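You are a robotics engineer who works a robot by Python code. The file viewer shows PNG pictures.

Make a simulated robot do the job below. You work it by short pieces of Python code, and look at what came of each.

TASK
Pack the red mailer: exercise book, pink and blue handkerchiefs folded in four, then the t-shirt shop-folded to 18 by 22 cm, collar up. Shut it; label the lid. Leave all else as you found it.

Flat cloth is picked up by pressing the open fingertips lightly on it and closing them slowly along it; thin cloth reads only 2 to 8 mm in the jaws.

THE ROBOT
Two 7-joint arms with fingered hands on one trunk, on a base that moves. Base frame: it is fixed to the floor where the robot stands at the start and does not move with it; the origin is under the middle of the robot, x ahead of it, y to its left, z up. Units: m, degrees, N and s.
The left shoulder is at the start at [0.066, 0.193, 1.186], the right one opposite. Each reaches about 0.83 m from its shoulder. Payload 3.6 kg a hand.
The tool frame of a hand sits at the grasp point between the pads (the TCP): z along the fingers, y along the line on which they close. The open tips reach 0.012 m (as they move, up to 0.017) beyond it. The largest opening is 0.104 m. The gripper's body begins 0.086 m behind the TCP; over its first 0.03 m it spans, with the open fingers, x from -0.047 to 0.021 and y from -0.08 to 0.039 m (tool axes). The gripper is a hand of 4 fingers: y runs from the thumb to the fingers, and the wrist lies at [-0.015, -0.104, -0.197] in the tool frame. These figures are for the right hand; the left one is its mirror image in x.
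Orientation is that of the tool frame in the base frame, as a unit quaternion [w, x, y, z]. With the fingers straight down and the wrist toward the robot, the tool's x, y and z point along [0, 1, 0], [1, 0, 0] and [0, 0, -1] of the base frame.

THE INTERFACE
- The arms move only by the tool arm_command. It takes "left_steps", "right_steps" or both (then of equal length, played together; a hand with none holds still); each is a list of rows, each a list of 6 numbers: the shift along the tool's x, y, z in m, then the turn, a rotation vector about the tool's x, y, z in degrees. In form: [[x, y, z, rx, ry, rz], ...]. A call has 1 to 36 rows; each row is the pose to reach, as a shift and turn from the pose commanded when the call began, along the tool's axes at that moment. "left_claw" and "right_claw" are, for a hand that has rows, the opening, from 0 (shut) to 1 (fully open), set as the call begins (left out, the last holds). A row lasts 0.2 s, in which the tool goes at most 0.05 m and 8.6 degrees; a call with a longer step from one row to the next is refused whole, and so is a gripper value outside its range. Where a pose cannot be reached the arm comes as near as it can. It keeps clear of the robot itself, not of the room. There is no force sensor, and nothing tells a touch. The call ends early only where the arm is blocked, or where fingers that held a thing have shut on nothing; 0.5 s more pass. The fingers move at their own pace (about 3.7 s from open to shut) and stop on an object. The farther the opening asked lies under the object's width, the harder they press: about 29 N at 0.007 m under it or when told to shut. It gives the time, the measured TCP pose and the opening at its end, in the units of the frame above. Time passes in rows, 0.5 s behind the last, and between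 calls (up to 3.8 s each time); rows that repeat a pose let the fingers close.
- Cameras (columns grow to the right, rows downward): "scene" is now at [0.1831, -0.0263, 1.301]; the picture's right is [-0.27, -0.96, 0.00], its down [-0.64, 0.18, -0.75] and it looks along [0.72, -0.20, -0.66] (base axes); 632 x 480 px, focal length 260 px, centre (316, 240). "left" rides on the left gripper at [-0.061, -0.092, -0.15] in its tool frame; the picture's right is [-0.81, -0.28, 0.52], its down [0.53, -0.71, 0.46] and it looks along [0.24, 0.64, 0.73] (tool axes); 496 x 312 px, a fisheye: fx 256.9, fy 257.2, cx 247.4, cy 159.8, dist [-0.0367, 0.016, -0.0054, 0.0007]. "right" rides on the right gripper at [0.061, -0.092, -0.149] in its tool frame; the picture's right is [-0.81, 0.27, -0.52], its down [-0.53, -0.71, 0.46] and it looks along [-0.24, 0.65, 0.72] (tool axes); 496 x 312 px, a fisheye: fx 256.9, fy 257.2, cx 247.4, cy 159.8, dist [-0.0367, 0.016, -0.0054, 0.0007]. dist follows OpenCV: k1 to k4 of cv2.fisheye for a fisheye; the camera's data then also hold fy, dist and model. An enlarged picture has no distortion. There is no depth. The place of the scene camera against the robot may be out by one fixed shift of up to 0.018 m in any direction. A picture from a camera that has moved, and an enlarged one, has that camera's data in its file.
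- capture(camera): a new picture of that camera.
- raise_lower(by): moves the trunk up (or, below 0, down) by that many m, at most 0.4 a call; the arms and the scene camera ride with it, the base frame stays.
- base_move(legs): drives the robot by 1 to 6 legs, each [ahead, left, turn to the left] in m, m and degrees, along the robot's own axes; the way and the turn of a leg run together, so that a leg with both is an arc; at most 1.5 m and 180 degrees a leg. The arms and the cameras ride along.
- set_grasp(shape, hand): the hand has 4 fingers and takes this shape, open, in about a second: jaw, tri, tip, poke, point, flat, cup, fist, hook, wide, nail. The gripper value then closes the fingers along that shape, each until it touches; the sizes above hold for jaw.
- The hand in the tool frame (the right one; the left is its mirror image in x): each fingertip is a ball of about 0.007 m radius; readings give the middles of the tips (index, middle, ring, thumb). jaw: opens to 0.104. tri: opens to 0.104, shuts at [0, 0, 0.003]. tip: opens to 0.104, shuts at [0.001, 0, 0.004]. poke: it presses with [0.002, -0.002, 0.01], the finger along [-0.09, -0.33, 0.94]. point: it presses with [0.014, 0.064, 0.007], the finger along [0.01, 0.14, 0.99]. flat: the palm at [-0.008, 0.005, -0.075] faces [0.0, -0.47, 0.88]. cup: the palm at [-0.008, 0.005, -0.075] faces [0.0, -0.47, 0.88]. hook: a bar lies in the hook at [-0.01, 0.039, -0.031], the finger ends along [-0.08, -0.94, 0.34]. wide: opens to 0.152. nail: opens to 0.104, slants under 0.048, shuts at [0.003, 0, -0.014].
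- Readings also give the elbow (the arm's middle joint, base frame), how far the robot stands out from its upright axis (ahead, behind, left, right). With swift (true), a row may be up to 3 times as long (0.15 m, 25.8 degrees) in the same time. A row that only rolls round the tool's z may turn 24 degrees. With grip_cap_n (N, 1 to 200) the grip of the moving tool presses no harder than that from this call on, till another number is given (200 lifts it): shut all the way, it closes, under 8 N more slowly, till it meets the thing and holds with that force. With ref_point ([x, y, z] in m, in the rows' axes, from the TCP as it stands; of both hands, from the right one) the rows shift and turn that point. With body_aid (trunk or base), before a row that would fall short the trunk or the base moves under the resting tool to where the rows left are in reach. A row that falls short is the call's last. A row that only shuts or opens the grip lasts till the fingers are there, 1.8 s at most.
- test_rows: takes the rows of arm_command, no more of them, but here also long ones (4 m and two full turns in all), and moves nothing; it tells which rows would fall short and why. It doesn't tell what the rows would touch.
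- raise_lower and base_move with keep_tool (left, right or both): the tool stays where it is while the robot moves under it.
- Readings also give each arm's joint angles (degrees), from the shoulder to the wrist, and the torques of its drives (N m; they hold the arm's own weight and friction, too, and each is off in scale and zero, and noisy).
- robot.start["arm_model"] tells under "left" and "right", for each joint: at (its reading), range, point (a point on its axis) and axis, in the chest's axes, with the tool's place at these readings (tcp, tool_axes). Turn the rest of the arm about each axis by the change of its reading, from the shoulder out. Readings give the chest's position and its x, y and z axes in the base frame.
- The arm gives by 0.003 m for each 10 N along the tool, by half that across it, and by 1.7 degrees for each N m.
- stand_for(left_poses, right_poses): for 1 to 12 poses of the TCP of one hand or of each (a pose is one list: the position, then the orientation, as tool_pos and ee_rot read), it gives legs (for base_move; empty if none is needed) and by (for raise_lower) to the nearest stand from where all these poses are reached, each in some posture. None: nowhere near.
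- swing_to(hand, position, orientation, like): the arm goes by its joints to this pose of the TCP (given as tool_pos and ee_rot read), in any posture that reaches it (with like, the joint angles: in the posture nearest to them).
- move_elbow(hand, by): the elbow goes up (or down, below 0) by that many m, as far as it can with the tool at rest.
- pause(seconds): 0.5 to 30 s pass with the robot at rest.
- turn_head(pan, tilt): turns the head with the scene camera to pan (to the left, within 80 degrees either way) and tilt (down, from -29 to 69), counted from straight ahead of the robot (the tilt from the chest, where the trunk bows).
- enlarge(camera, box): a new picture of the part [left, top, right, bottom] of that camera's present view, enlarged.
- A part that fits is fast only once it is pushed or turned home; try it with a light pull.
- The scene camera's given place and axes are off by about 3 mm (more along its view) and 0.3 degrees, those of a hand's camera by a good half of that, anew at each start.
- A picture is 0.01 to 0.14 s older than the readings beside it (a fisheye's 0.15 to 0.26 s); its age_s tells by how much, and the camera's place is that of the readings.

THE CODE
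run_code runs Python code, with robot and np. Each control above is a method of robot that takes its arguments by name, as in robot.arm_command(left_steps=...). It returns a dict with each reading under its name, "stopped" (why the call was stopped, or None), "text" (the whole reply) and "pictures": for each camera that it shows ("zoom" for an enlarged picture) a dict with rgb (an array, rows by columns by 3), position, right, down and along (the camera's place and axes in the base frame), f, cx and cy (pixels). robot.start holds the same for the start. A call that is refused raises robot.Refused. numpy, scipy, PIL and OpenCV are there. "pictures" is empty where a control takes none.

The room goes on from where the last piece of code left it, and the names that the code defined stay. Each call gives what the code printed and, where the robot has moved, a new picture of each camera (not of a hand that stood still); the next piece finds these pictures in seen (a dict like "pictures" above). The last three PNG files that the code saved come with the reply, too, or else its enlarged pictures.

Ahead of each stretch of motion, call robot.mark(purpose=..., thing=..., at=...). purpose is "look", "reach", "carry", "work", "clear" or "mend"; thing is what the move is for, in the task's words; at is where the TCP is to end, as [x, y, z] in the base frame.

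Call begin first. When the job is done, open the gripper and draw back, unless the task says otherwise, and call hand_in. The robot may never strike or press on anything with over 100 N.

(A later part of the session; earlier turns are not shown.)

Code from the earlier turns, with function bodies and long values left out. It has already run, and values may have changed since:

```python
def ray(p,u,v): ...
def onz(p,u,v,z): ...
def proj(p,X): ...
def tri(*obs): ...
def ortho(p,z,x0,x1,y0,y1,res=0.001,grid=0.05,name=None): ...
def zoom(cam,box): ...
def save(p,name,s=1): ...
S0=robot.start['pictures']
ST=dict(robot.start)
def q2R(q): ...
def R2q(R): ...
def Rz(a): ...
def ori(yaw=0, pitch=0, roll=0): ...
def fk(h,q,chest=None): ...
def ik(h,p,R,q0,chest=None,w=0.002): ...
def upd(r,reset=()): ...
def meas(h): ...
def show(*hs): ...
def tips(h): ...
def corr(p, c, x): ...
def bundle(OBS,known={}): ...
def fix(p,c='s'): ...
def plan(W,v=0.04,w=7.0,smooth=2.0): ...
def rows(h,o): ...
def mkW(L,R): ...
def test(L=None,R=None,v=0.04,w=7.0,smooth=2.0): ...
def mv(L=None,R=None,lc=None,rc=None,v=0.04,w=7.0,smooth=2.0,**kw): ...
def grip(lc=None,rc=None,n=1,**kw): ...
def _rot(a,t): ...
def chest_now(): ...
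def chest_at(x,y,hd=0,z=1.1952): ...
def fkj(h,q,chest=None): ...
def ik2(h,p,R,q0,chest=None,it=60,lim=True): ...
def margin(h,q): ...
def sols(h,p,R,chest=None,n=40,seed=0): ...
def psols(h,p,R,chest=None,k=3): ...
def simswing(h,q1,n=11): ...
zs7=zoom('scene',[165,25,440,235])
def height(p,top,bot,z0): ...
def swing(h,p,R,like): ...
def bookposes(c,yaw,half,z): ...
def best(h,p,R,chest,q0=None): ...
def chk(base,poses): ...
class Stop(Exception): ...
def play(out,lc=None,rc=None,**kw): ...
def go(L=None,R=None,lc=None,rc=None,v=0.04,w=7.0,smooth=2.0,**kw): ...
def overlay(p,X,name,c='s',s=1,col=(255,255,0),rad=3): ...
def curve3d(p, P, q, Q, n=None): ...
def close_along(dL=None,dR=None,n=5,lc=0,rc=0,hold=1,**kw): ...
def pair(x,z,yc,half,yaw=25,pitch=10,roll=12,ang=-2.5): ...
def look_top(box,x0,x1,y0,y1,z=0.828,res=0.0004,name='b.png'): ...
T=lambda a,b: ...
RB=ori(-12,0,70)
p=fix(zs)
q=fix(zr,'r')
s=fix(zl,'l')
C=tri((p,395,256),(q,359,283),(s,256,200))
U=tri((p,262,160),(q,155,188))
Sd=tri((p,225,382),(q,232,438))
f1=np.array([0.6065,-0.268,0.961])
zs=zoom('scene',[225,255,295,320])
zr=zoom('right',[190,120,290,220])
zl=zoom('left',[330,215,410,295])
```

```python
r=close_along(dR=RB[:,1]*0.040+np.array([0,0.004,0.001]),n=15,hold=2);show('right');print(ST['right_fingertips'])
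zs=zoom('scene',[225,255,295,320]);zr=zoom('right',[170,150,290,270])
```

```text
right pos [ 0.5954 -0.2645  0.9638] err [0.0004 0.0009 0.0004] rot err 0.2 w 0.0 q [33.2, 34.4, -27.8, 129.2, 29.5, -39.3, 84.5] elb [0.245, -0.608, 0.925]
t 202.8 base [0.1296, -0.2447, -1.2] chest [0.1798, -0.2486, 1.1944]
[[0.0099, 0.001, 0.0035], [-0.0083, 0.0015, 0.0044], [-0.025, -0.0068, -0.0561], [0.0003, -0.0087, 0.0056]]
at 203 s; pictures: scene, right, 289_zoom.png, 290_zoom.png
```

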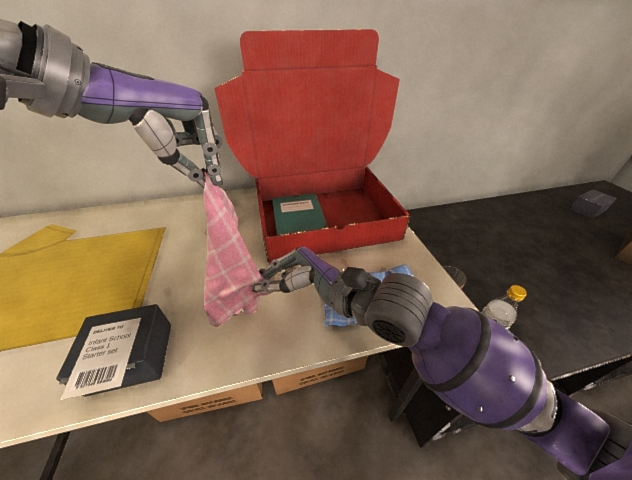

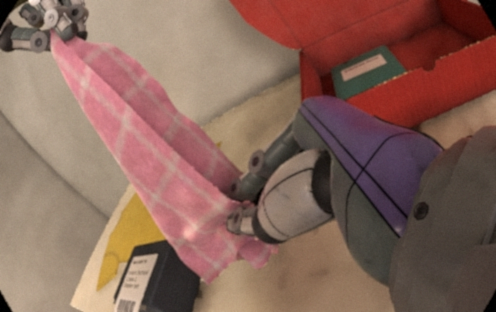

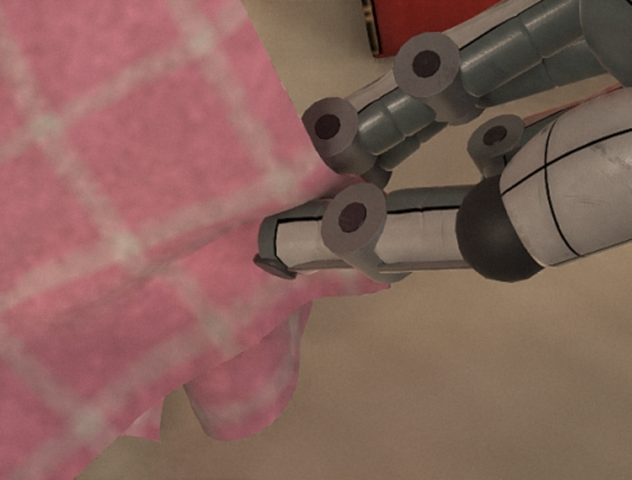

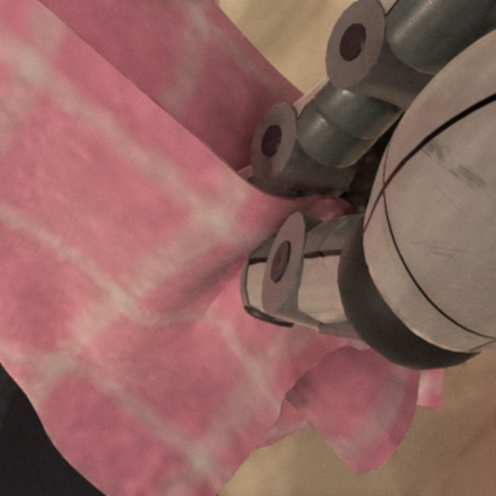

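```python
robot.mark(purpose='work',thing='pink handkerchief',at=[0.576,-0.34,1.088])
e=pair(0.58,1.088,-0.24,0.099,2,4,0)
L=[([0.618,-0.195,1.135],ori(-45,12,-4)),([0.60,-0.158,1.115],ori(-24,8,-4)),e[0]]
R=[([0.595,-0.305,0.985],ori(-6,2,50)),([0.588,-0.338,1.045],ori(0,3,25)),e[1]]
for a,b in zip(L,R):print(np.linalg.norm(np.array(a[0])-b[0]))
r=go(L=L,R=R,v=0.03,w=6.5);show();print(ST['left_fingertips'],ST['right_fingertips'])
zs=zoom('scene',[130,180,360,380]);save(zs,'a.png',1.5)
```

```text
0.1874273192466883
0.19350452191098796
0.19800000000000004
left pos [ 0.5847 -0.1391  1.0879] err [ 0.0004  0.002  -0.0001] rot err 0.4 w 0.0 q [111.0, 48.5, -62.2, 134.4, 62.4, -100.4, 72.9] elb [0.433, 0.155, 1.175]
right pos [ 0.5757 -0.3382  1.0884] err [0.     0.0007 0.0004] rot err 0.1 w 0.0 q [107.6, 37.0, -58.9, 132.9, 57.9, -111.3, 78.0] elb [0.453, -0.615, 1.157]
t 206.2 base [0.1296, -0.2447, -1.2] chest [0.18, -0.2485, 1.1933]
[[-0.0103, 0.0005, 0.0036], [0.0103, -0.0001, 0.0053], [0.0247, -0.0048, -0.0656], [-0.0011, -0.0081, 0.0038]] [[0.0092, -0.0002, 0.0031], [-0.0084, 0.0005, 0.0039], [-0.0253, -0.0045, -0.0662], [-0.0009, -0.0076, 0.0046]]
at 206 s; pictures: scene, right, left, a.png
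```

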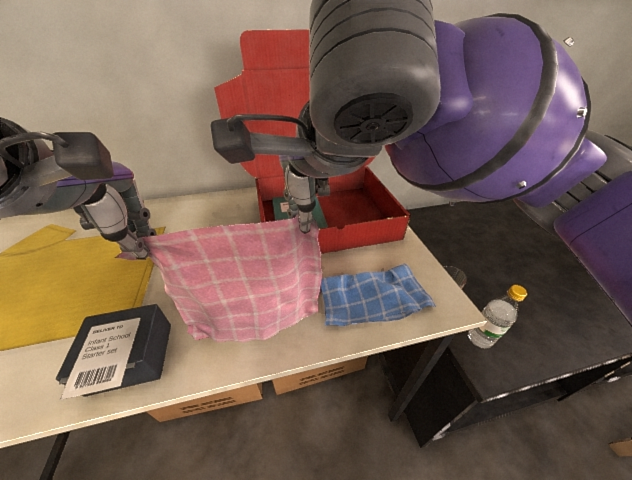

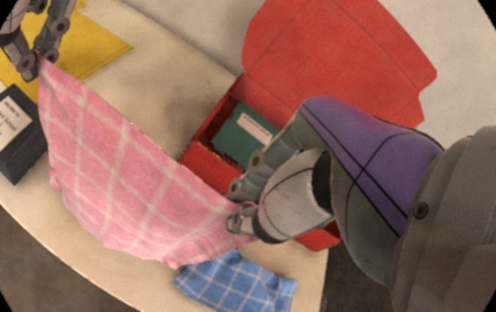

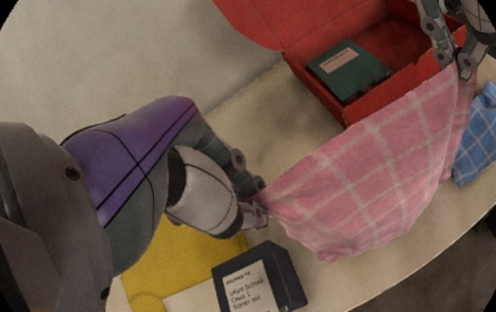

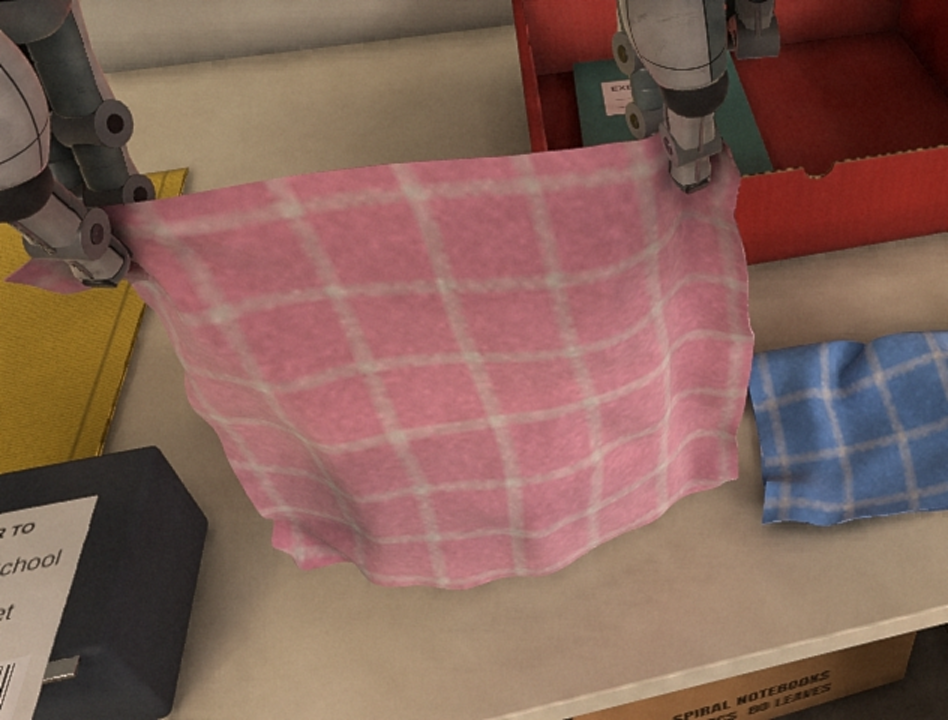

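```python
W=[pair(0.568,1.058,-0.238,0.0995,0,4,-2),pair(0.635,0.995,-0.238,0.0995,0,2,-3),pair(0.70,0.93,-0.238,0.0995,0,0,-3)]
robot.mark(purpose='work',thing='pink handkerchief',at=[float(a) for a in W[-1][0][0]])
r=go(L=[w[0] for w in W],R=[w[1] for w in W],v=[0.014,0.018,0.018]);show()
zs=look_top([150,235,340,385],0.49,0.76,-0.42,-0.07,z=0.825);save(zs,'a.png',1.2)
```

```text
left pos [ 0.7047 -0.1373  0.9304] err [0.0004 0.0013 0.0004] rot err 0.3 w 0.0 q [97.5, 40.4, -75.7, 105.6, 42.8, -79.9, 61.9] elb [0.45, 0.119, 1.108]
right pos [ 0.6962 -0.3364  0.9301] err [0.0005 0.001  0.0001] rot err 0.2 w 0.0 q [101.8, 33.0, -81.5, 103.9, 42.2, -83.4, 70.7] elb [0.459, -0.594, 1.118]
t 210.0 base [0.1296, -0.2447, -1.2] chest [0.1798, -0.2486, 1.1944]
at 210 s; pictures: scene, right, left, b.png, a.png
```

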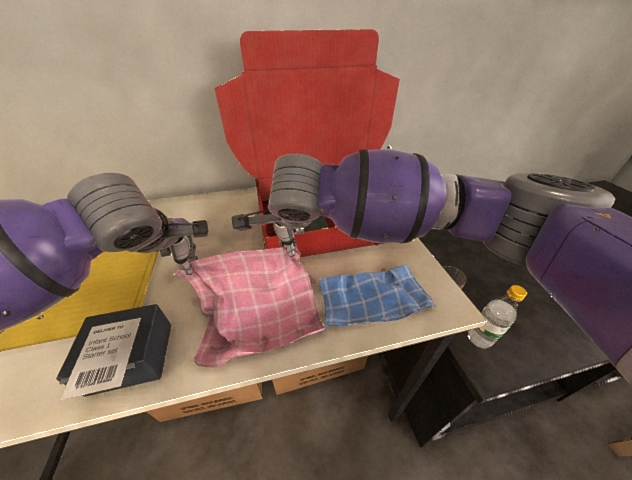

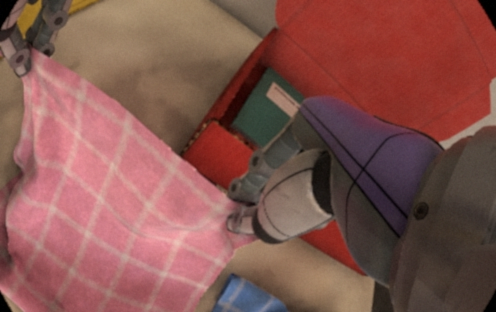

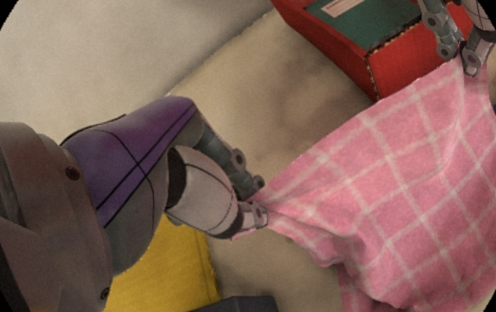

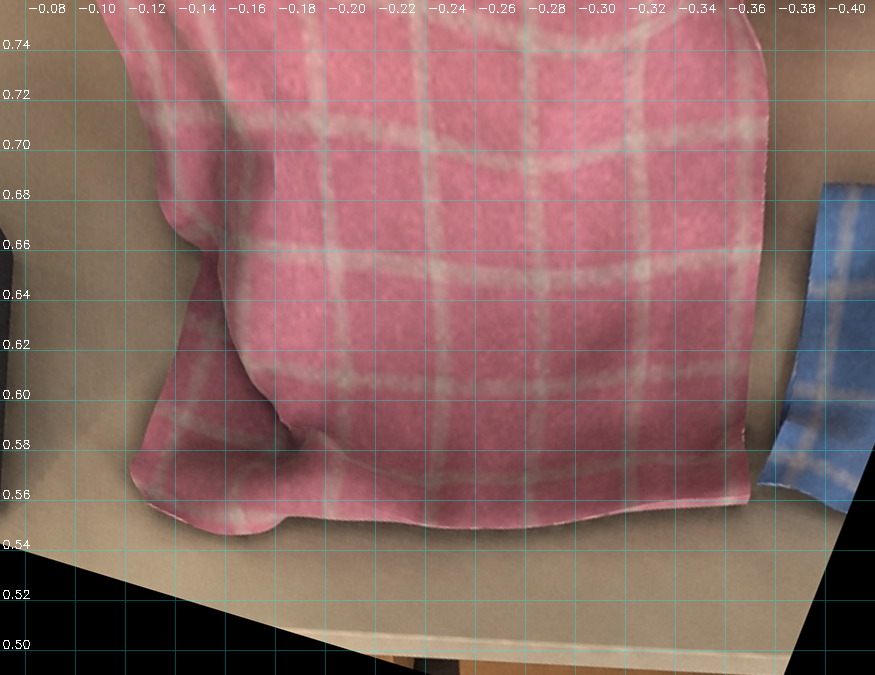

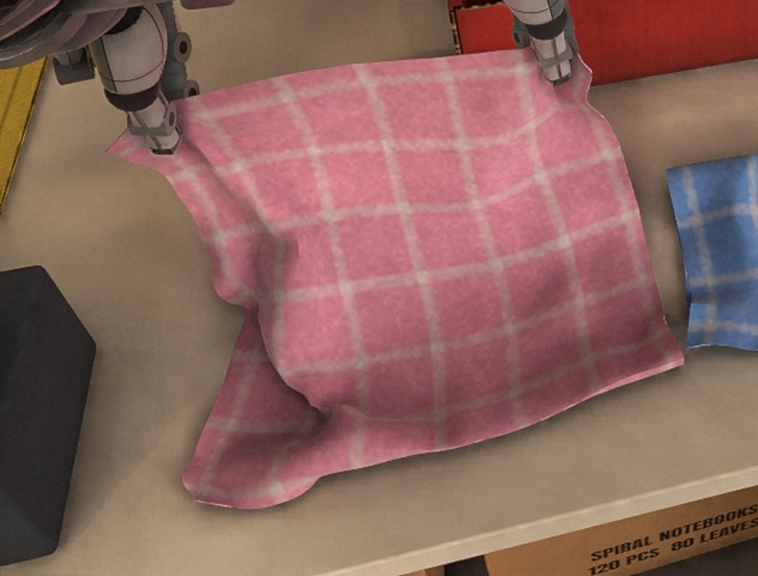

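```python
W=[pair(0.725,0.925,-0.238,0.0995,0,0,-3),pair(0.74,0.925,-0.238,0.0995,0,0,-3)]
r=go(L=[w[0] for w in W],R=[w[1] for w in W],v=0.014,smooth=1.5);show()
zs=look_top([150,235,340,385],0.49,0.76,-0.42,-0.07,z=0.825);save(zs,'a.png',1.2)
```

```text
left pos [ 0.7441 -0.1377  0.9256] err [-0.0002  0.0009  0.0006] rot err 0.3 w 0.0 q [99.0, 36.5, -76.4, 95.0, 44.1, -75.3, 57.2] elb [0.463, 0.1, 1.11]
right pos [ 0.7356 -0.3362  0.9256] err [-0.0001  0.0012  0.0006] rot err 0.2 w 0.0 q [102.0, 29.3, -80.8, 93.3, 42.7, -78.9, 65.4] elb [0.468, -0.576, 1.117]
t 211.4 base [0.1296, -0.2447, -1.2] chest [0.1798, -0.2486, 1.1942]
at 212 s; pictures: scene, right, left, b.png, a.png
```

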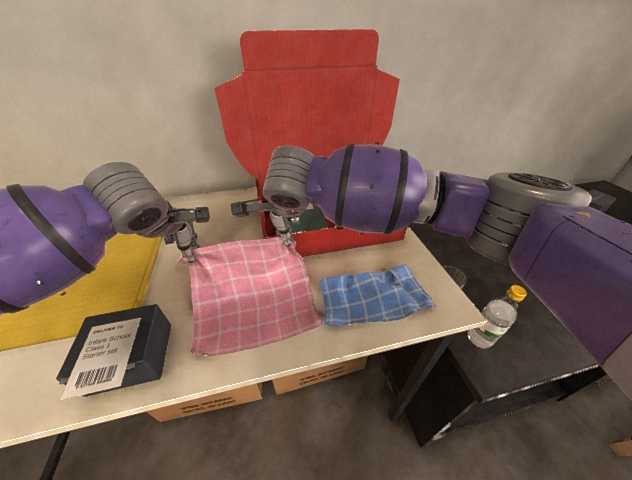

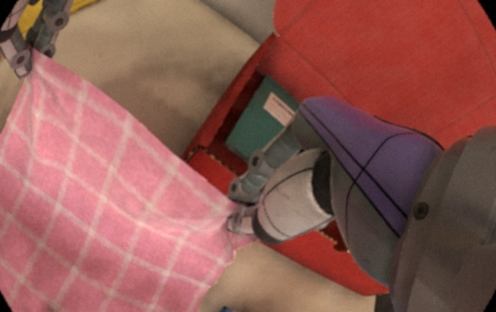

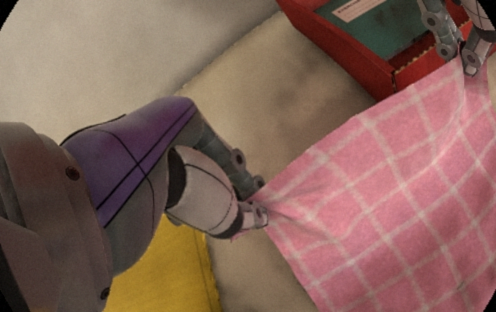

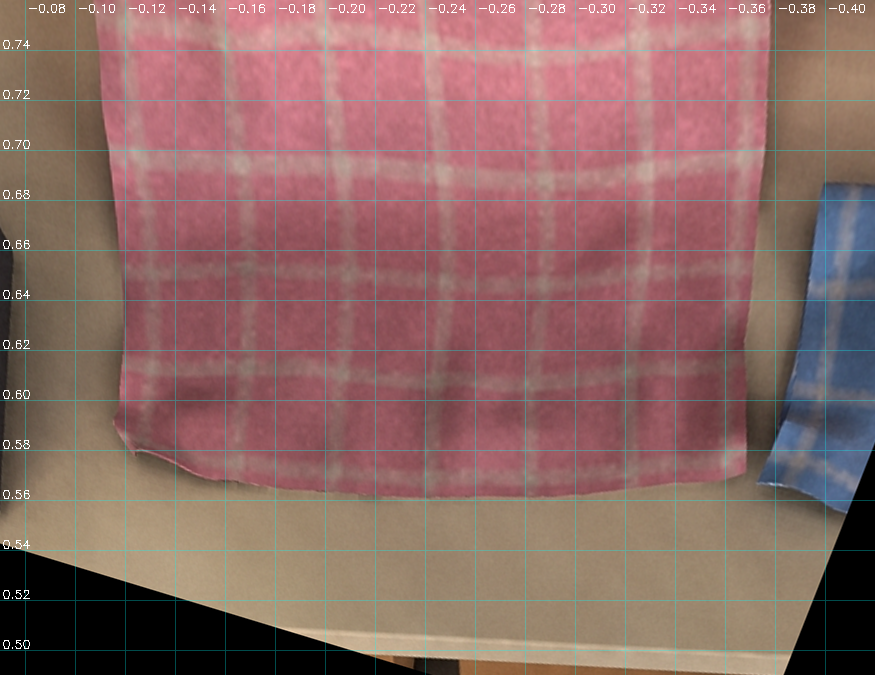

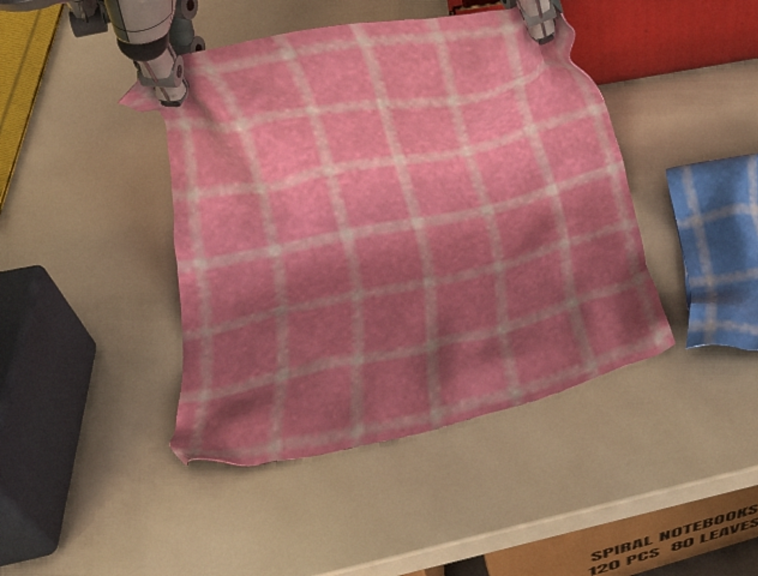

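```python
W=[pair(0.705,0.917,-0.240,0.0995,0,3,-3,-1.5),pair(0.67,0.917,-0.242,0.0995,0,10,-2,-1),pair(0.632,0.897,-0.244,0.0995,0,21,-1,-0.5),pair(0.601,0.865,-0.246,0.0995,0,31,0,0),pair(0.586,0.842,-0.246,0.0995,0,38,0,0)]
robot.mark(purpose='work',thing='pink handkerchief',at=[float(a) for a in W[-1][0][0]])
r=go(L=[w[0] for w in W],R=[w[1] for w in W],v=[0.02,0.02,0.02,0.018,0.012]);show()
zs=look_top([150,250,340,390],0.49,0.76,-0.42,-0.07,z=0.828);save(zs,'a.png',1.2)
```

```text
left pos [ 0.5865 -0.1454  0.842 ] err [0.0005 0.0011 0.    ] rot err 0.2 w 0.0 q [68.5, 47.0, -96.6, 127.5, -37.8, -86.3, 99.9] elb [0.36, 0.149, 1.008]
right pos [ 0.5856 -0.3451  0.8425] err [-0.0004  0.0004  0.0005] rot err 0.2 w 0.0 q [75.6, 42.9, -103.6, 126.2, -35.1, -88.4, 102.0] elb [0.371, -0.637, 1.017]
t 214.6 base [0.1296, -0.2447, -1.2] chest [0.1798, -0.2486, 1.1939]
at 215 s; pictures: scene, right, left, b.png, a.png
```

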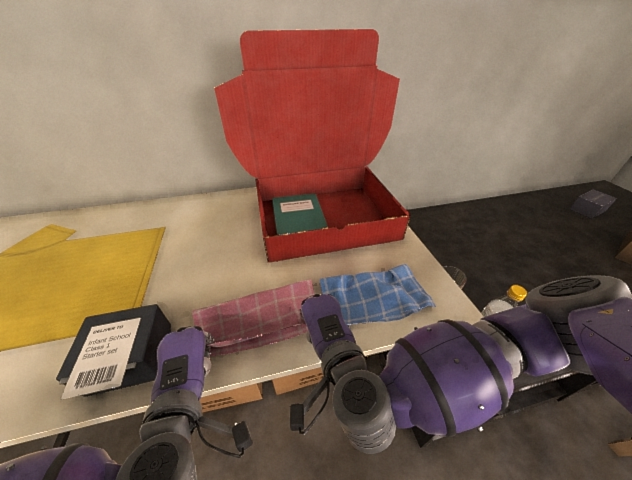

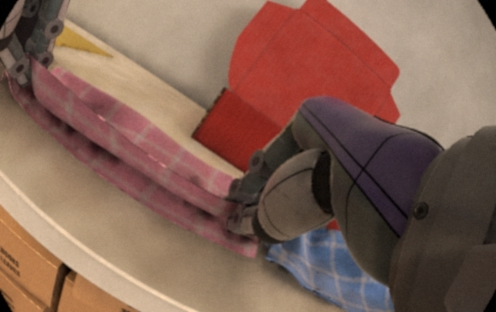

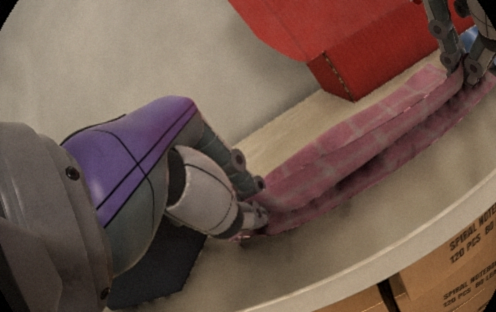

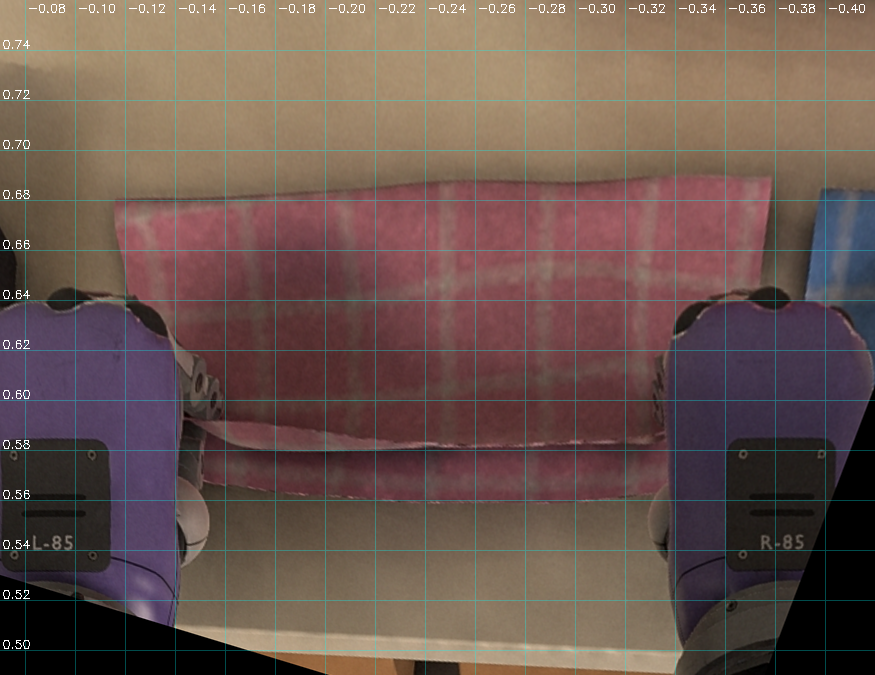

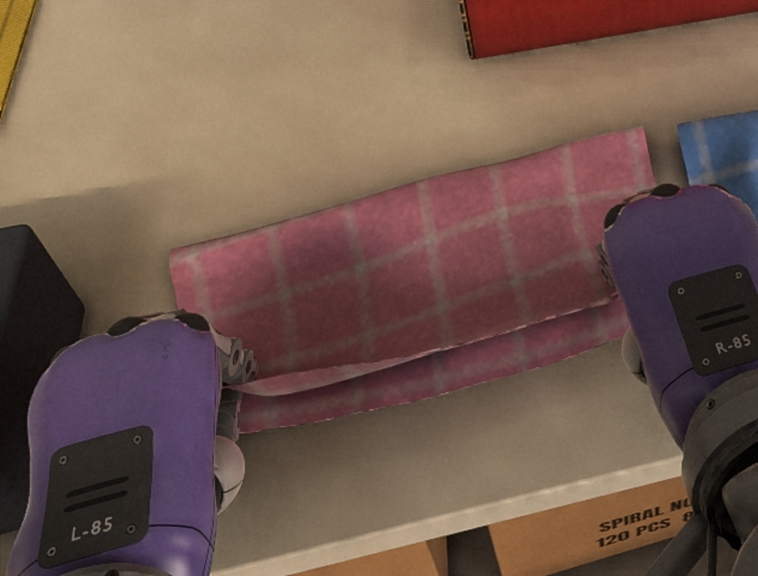

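```python
robot.mark(purpose='clear',thing='pink handkerchief',at=[0.56,-0.13,0.93])
r=close_along(dL=[-0.002,0,0.005],dR=[-0.002,0,0.005],n=4,lc=0.22,rc=0.22,hold=0)
L=[([0.548,-0.132,0.851],ori(-3,36,0)),([0.545,-0.135,0.93],ori(-15,22,-5))]
R=[([0.552,-0.372,0.852],ori(5,36,4)),([0.56,-0.375,0.905],ori(25,18,4))]
r=go(L=L,R=R,v=[0.014,0.025],smooth=1.5)
robot.mark(purpose='reach',thing='pink handkerchief',at=[0.622,-0.29,0.92])
r=go(L=[([0.57,-0.09,0.98],ori(-25,12,-10)),([0.62,0.03,1.0],ori(-35,5,-15))],R=[([0.59,-0.35,0.925],ori(55,8,2)),([0.622,-0.30,0.92],ori(90,0,0))],rc=0.58,v=0.035);show()
zs=look_top([160,250,340,385],0.49,0.76,-0.42,-0.07,z=0.828);save(zs,'a.png',1.2)
```

```text
Traceback (most recent call last):
  File "code94", line 6, in <module>
    r=go(L=L,R=R,v=[0.014,0.025],smooth=1.5)
  File "code39", line 13, in go
    if 'every row is in reach' not in r['text']: raise Stop(r['text'])
                                                 ^^^^^^^^^^^^^^^^^^^^^
Stop: left hand would fall short: row 7, 8, 9 (row 7: joint 4 at its end (1 is at the shoulder); short by 0.019 m and 5.0 degrees; the last pose is in reach with the trunk moved by 0.05 m; with body_aid the robot looks for a place from which the rows are in reach)
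left fingertips at the last pose, as now bent (base frame): [[0.561, -0.148, 0.934], [0.566, -0.131, 0.933], [0.528, -0.099, 0.976], [0.529, -0.13, 0.92]]
right fingertips at the last pose, as now bent (base frame): [[0.573, -0.359, 0.908], [0.581, -0.373, 0.907], [0.551, -0.41, 0.954], [0.544, -0.382, 0.896]]
at 216 s; pictures: scene, right, left
```

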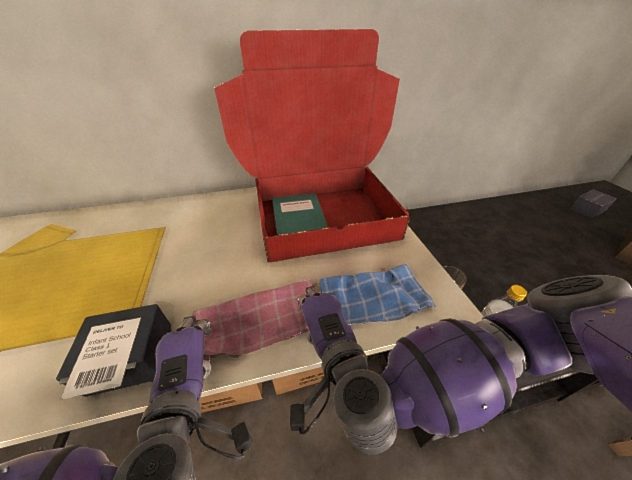

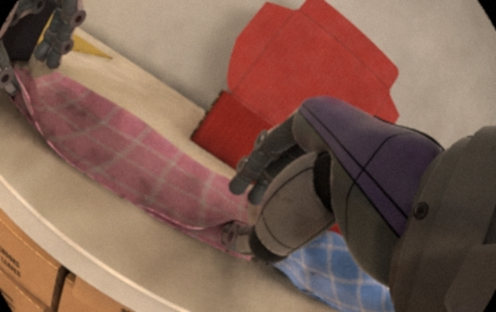

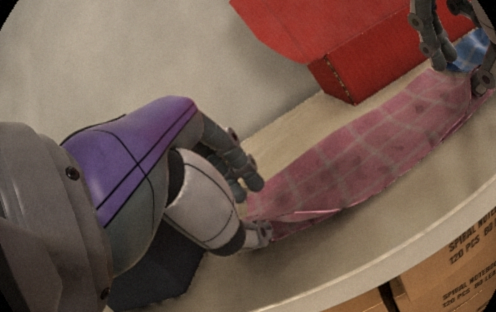

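```python
L=[([0.55,-0.132,0.851],ori(-3,35,0)),([0.555,-0.135,0.90],ori(-15,15,-3))]
R=[([0.552,-0.372,0.852],ori(5,36,4)),([0.56,-0.375,0.90],ori(25,16,4))]
r=go(L=L,R=R,v=[0.014,0.025],smooth=1.5)
robot.mark(purpose='reach',thing='pink handkerchief',at=[0.622,-0.30,0.92])
r=go(L=[([0.585,-0.115,0.965],ori(-28,6,-10)),([0.63,0.02,1.0],ori(-40,5,-15))],R=[([0.59,-0.35,0.925],ori(55,8,2)),([0.622,-0.30,0.92],ori(90,0,0))],rc=0.58,v=0.035);show()
zs=look_top([160,250,340,385],0.49,0.76,-0.42,-0.07,z=0.828);save(zs,'a.png',1.2)
```

```text
left pos [0.6303 0.0211 0.9996] err [ 0.0003  0.0011 -0.0004] rot err 0.4 w 0.0238 q [107.3, 77.3, -81.1, 100.0, 116.3, -54.4, -20.7] elb [0.305, 0.239, 1.175]
right pos [ 0.6214 -0.2991  0.9207] err [-0.0006  0.0009  0.0007] rot err 0.2 w 0.058 q [121.1, 37.2, -109.0, 94.5, 121.3, -45.6, -50.1] elb [0.454, -0.614, 1.198]
t 221.1 base [0.1296, -0.2447, -1.2] chest [0.1795, -0.2486, 1.1955]
at 221 s; pictures: scene, right, left, b.png, a.png
```

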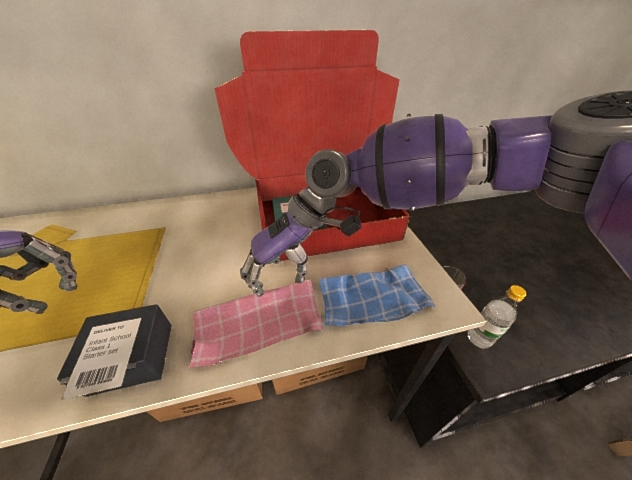

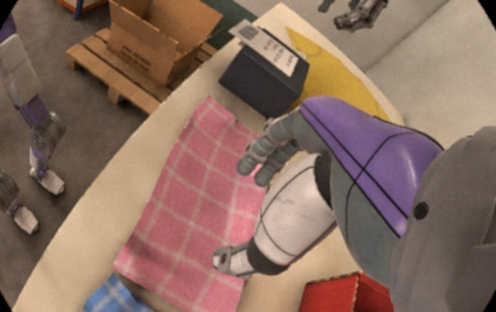

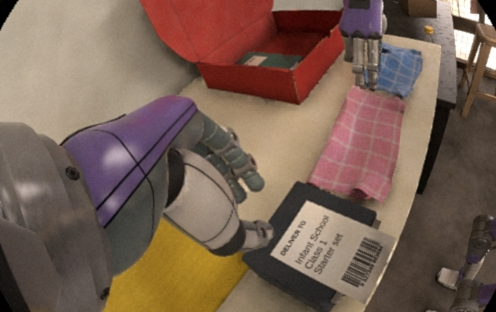

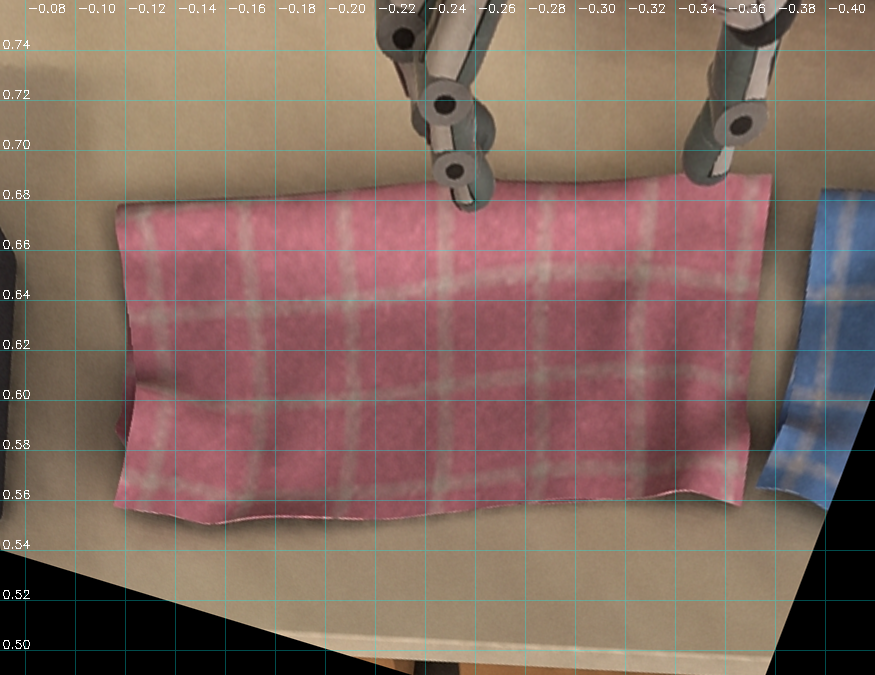

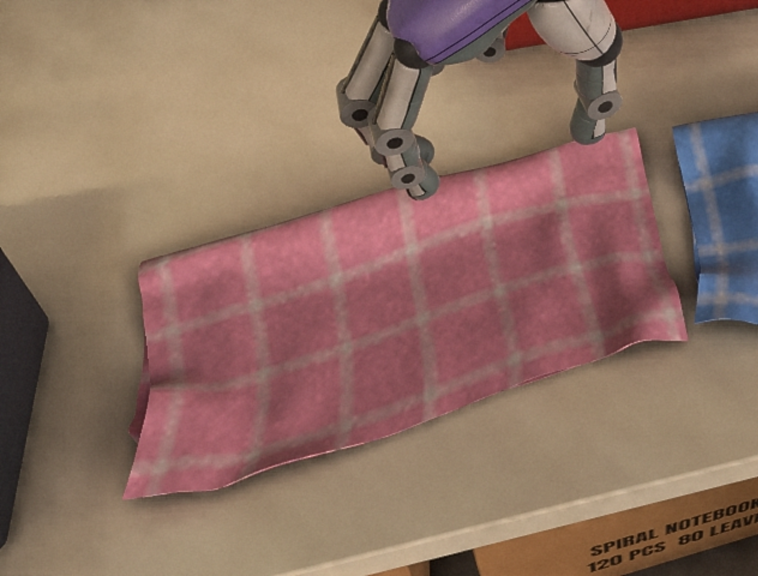

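```python
RP=ori(91.5,0.7,0);pP=np.array([0.617,-0.2445,0.8335])
robot.mark(purpose='reach',thing='pink handkerchief',at=[float(a) for a in pP])
r=go(R=[(pP+[0,-0.003,0.035],RP),(pP,RP)],v=[0.03,0.012],smooth=1.5);show('right');print(tips('right'))
robot.mark(purpose='work',thing='pink handkerchief',at=[float(a) for a in pP])
r=grip(rc=0,n=2);show('right');print(tips('right'),ST['right_fingertips'])
zs=zoom('scene',[180,240,340,380]);zl=zoom('left',[290,50,430,210])
```

```text
right pos [ 0.6169 -0.2437  0.8335] err [-0.0001  0.0008  0.    ] rot err 0.3 w 0.058 q [111.0, 26.5, -111.1, 86.1, 118.2, -37.5, -52.2] elb [0.479, -0.563, 1.148]
t 222.8 base [0.1296, -0.2447, -1.2] chest [0.1796, -0.2486, 1.1955]
[[ 0.6069 -0.2069  0.829 ]
 [ 0.6243 -0.2066  0.8297]
 [ 0.6426 -0.2508  0.8878]
 [ 0.6174 -0.2817  0.8305]]
right pos [ 0.6168 -0.2441  0.8339] err [-0.0002  0.0004  0.0004] rot err 0.3 w 0.0 q [111.1, 26.6, -111.1, 86.2, 118.1, -37.4, -52.1] elb [0.479, -0.563, 1.148]
t 225.9 base [0.1296, -0.2447, -1.2] chest [0.1795, -0.2486, 1.1955]
[[ 0.6072 -0.2422  0.8306]
 [ 0.6257 -0.242   0.8309]
 [ 0.6427 -0.2519  0.8911]
 [ 0.6163 -0.2504  0.8318]] [[0.0095, 0.0021, 0.0034], [-0.009, 0.0018, 0.003], [-0.0255, -0.0079, -0.0574], [0.0007, -0.0063, 0.002]]
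at 226 s; pictures: scene, right, 320_zoom.png, 321_zoom.png
```

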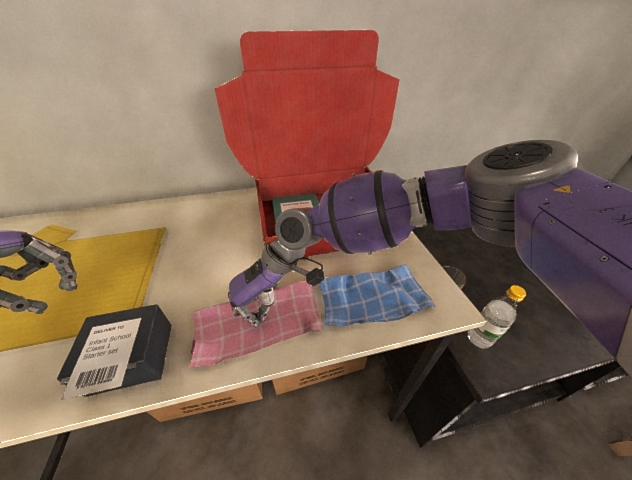

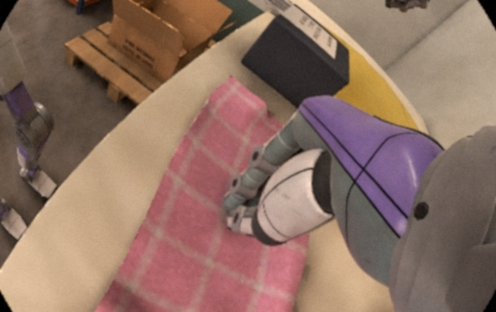

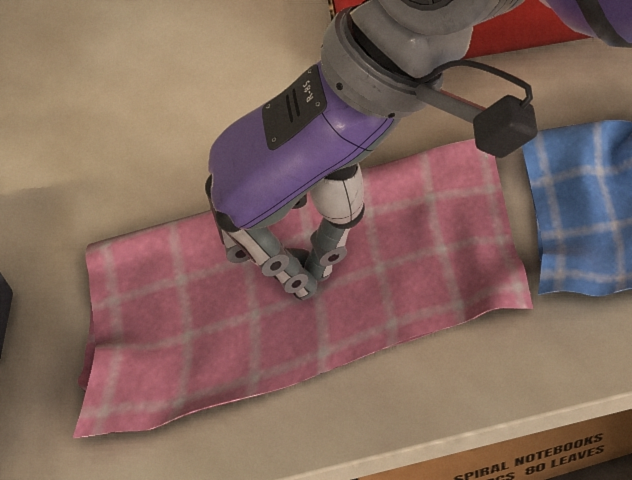

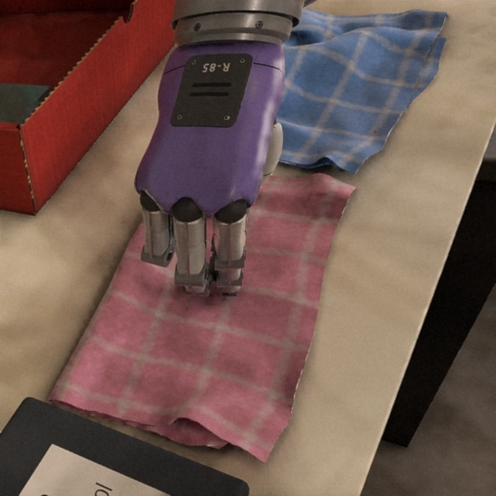

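```python
robot.mark(purpose='mend',thing='pink handkerchief',at=[0.617,-0.2445,0.831])
out={'right':[(pP+[0,0,0.012],RP)]*10+[(pP+[0,0,0.004],RP),(pP+[0,0,-0.0025],RP)]}
r=play(out,rc=0.6);show('right');print(tips('right'),ST['right_joint torques'])
r=grip(rc=0,n=2);show('right');print(tips('right'),ST['right_fingertips'],ST['right_joint torques'])
zs=zoom('scene',[180,240,340,380]);zl=zoom('left',[290,50,430,210])
```

```text
right pos [ 0.617  -0.2437  0.8324] err [0.     0.0008 0.0014] rot err 0.3 w 0.0607 q [111.9, 26.3, -112.2, 86.3, 119.1, -36.7, -52.6] elb [0.48, -0.562, 1.149]
t 228.8 base [0.1296, -0.2447, -1.2] chest [0.1796, -0.2485, 1.194]
[[ 0.6068 -0.2065  0.8292]
 [ 0.6237 -0.2055  0.8293]
 [ 0.6419 -0.25    0.8875]
 [ 0.6183 -0.2841  0.8295]] [14.6, 0.38, 6.0, -0.3, 0.23, 0.32, -0.13]
right pos [ 0.6177 -0.244   0.8342] err [0.0007 0.0005 0.0032] rot err 0.2 w 0.0 q [112.1, 26.4, -112.1, 86.4, 119.1, -36.8, -52.5] elb [0.48, -0.563, 1.15]
t 232.3 base [0.1296, -0.2447, -1.2] chest [0.1795, -0.2488, 1.1941]
[[ 0.6095 -0.2404  0.8305]
 [ 0.6255 -0.2422  0.8286]
 [ 0.6432 -0.2509  0.8962]
 [ 0.6185 -0.2565  0.8297]] [[0.0081, 0.0038, 0.0037], [-0.0078, 0.0015, 0.0056], [-0.0254, -0.007, -0.062], [-0.0004, -0.0126, 0.0044]] [13.35, 0.06, 4.7, 0.35, 0.2, 0.19, -0.09]
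at 232 s; pictures: scene, 325_zoom.png, 326_zoom.png
```

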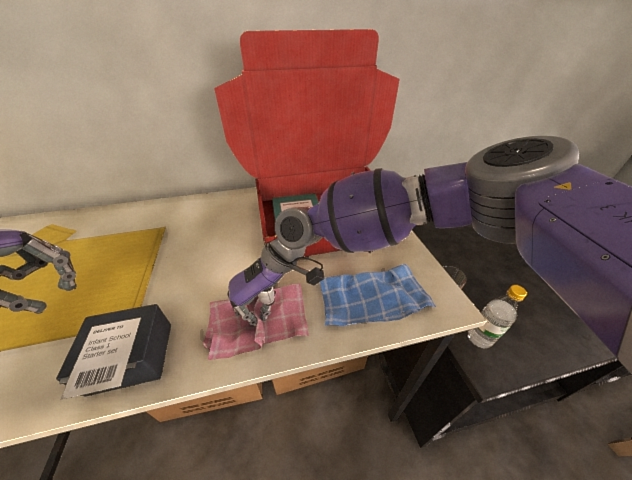

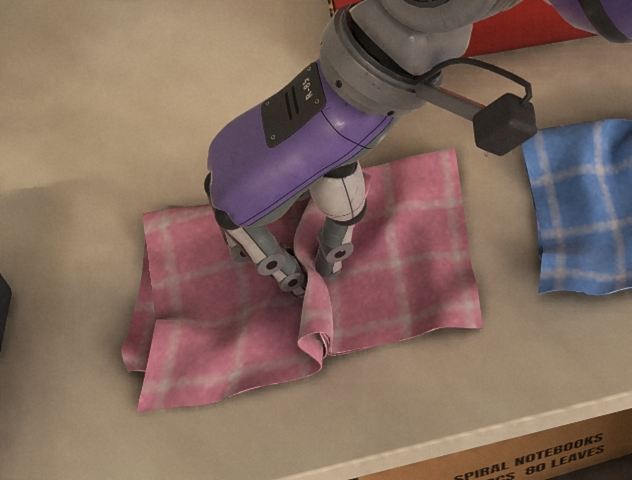

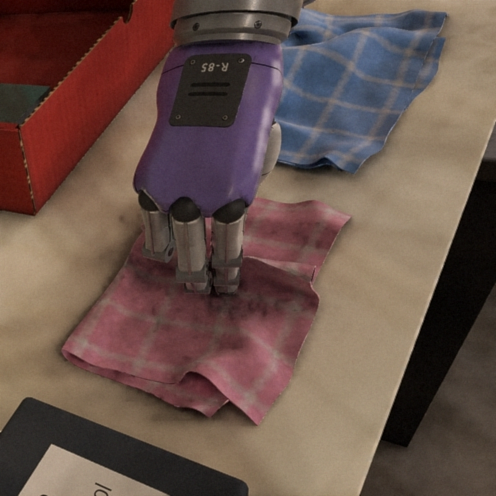

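```python
robot.mark(purpose='carry',thing='pink handkerchief',at=[0.635,-0.28,1.02])
r=go(R=[(pP+[0,0,0.06],RP),(pP+[0.003,-0.005,0.13],RP),([0.635,-0.28,1.02],RP)],v=[0.015,0.025,0.03]);show('right');print(ST['right_fingertips'])
zs=zoom('scene',[200,200,330,330]);zl=zoom('left',[320,10,440,150])
```

```text
right pos [ 0.6352 -0.28    1.0201] err [0.0002 0.     0.0001] rot err 0.3 w 0.0 q [129.6, 34.0, -103.4, 90.3, 128.0, -56.2, -48.1] elb [0.459, -0.599, 1.241]
t 235.3 base [0.1296, -0.2447, -1.2] chest [0.1797, -0.2486, 1.1949]
[[0.0081, 0.0031, 0.004], [-0.0078, 0.0015, 0.0056], [-0.0248, -0.0042, -0.0659], [-0.0004, -0.0126, 0.0044]]
at 236 s; pictures: scene, right, 330_zoom.png, 331_zoom.png
```

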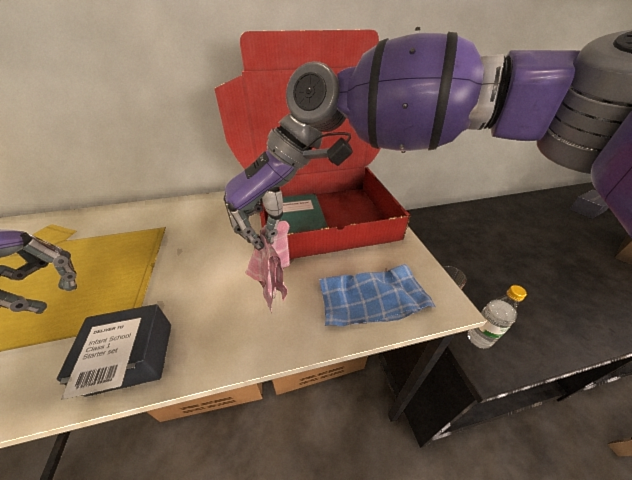

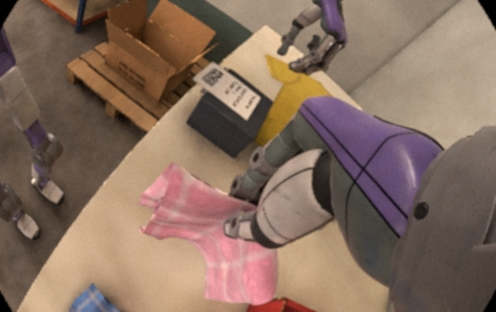

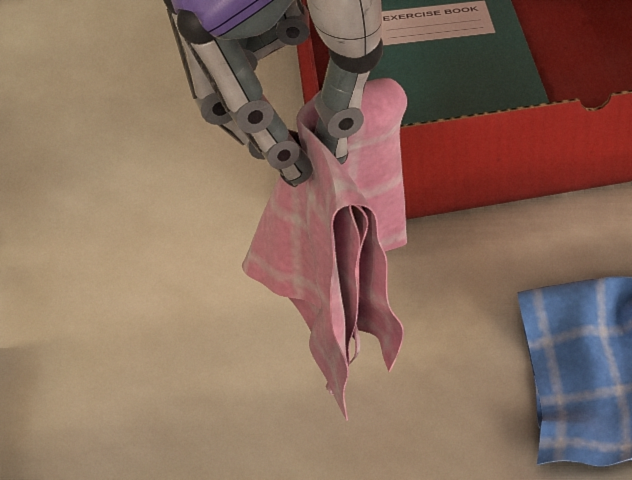

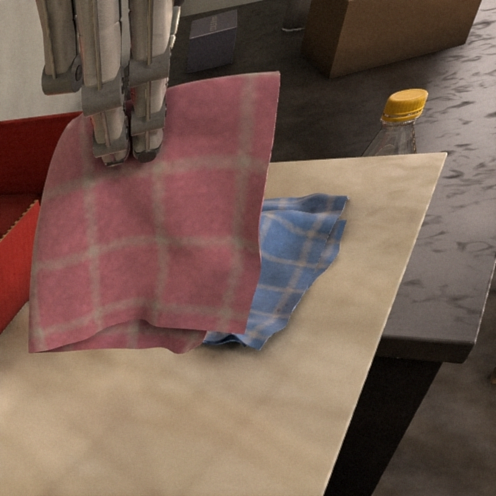

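```python
p=fix(zs);q=fix(zl,'l')
print(tri((p,347,418),(q,248,333)),tri((p,243,268),(q,28,352)),tri((p,335,210),(q,280,72)))
lo=min(tri((p,347,418),(q,248,333))[0][2],tri((p,243,268),(q,28,352))[0][2]);print(lo)
chk((0.385,-0.45,-1.2),[('right',[0.975,-0.44,0.93],ori(87)),('right',[0.975,-0.59,0.85],ori(87,8)),('right',[0.605,-0.5,0.83],ori(86)),('right',[0.61,-0.5,1.03],ori(86)),('right',[0.85,-0.59,0.85],ori(87,8))])
```

```text
(array([ 0.567 , -0.2771,  0.9109]), [0.0006, 0.0006]) (array([ 0.6817, -0.2398,  0.9097]), [0.0027, 0.0027]) (array([ 0.5772, -0.2879,  1.037 ]), [0.0008, 0.0008])
0.909745021982175
   right [ 0.98 -0.44  0.93] ('m40', array([104.,  17., -78.,  61., 104., -66., -51.]))
   right [ 0.98 -0.59  0.85] ('m44', array([ 90.,  31., -66.,  54., 110., -71., -78.]))
   right [ 0.6  -0.5   0.83] None
   right [ 0.61 -0.5   1.03] None
   right [ 0.85 -0.59  0.85] ('m47', array([ 72.,  50., -56.,  97., 101., -63., -60.]))
at 236 s; pictures: none, as the robot has not moved
```

```python
p=fix(zs7);q=fix(S0['scene'])
LID={'TL':tri((p,116,155),(q,331.5,60)),'TR':tri((p,525,132),(q,436.5,55)),'flapR':tri((p,589,169),(q,453,68)),'flapL':tri((p,32,205),(q,307.5,73))}
print(LID)
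assert LID['TL'][0][0]>1.09
robot.mark(purpose='carry',thing='pink handkerchief',at=[0.972,-0.59,0.848])
r=go(R=[([0.712,-0.24,1.05],ori(88,0,0))],v=0.025)
r=upd(robot.base_move(legs=[[0.258,-0.20,0]]),('left','right'));show()
zs=zoom('scene',[200,130,420,360]);zl=zoom('left',[250,0,450,200])
```

```text
{'TL': (array([ 1.06  , -0.3184,  1.1967]), [0.0004, 0.0004]), 'TR': (array([ 1.0321, -0.6587,  1.2011]), [0.0025, 0.0025]), 'flapR': (array([ 1.0375, -0.7383,  1.1644]), [0.0012, 0.0012]), 'flapL': (array([ 1.067 , -0.2459,  1.165 ]), [0.0012, 0.0012])}
Traceback (most recent call last):
  File "code100", line 5, in <module>
    assert LID['TL'][0][0]>1.09
           ^^^^^^^^^^^^^^^^^^^^
AssertionError
at 236 s; pictures: none, as the robot has not moved
```

```python
robot.mark(purpose='carry',thing='pink handkerchief',at=[0.962,-0.588,0.85])
r=go(R=[([0.705,-0.235,1.05],ori(88,0,-4))],v=0.025)
r=upd(robot.base_move(legs=[[0.235,-0.20,0]]),('left','right'));show()
zs=zoom('scene',[200,130,420,360]);zl=zoom('left',[250,0,450,200])
```

```text
left pos [ 0.8575 -0.1834  1.0001] err [0. 0. 0.] rot err 0.0 w 0.0238 q [108.8, 77.4, -82.4, 100.1, 116.5, -54.3, -20.6] elb [0.533, 0.034, 1.176]
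right pos [ 0.9317 -0.439   1.0511] err [0. 0. 0.] rot err 0.0 w 0.0 q [130.2, 20.7, -101.3, 70.7, 128.3, -58.8, -49.5] elb [0.714, -0.737, 1.25]
t 239.8 base [0.3602, -0.4525, -1.4] chest [0.4063, -0.4525, 1.1944]
at 240 s; pictures: scene, right, left, 336_zoom.png, 337_zoom.png
```

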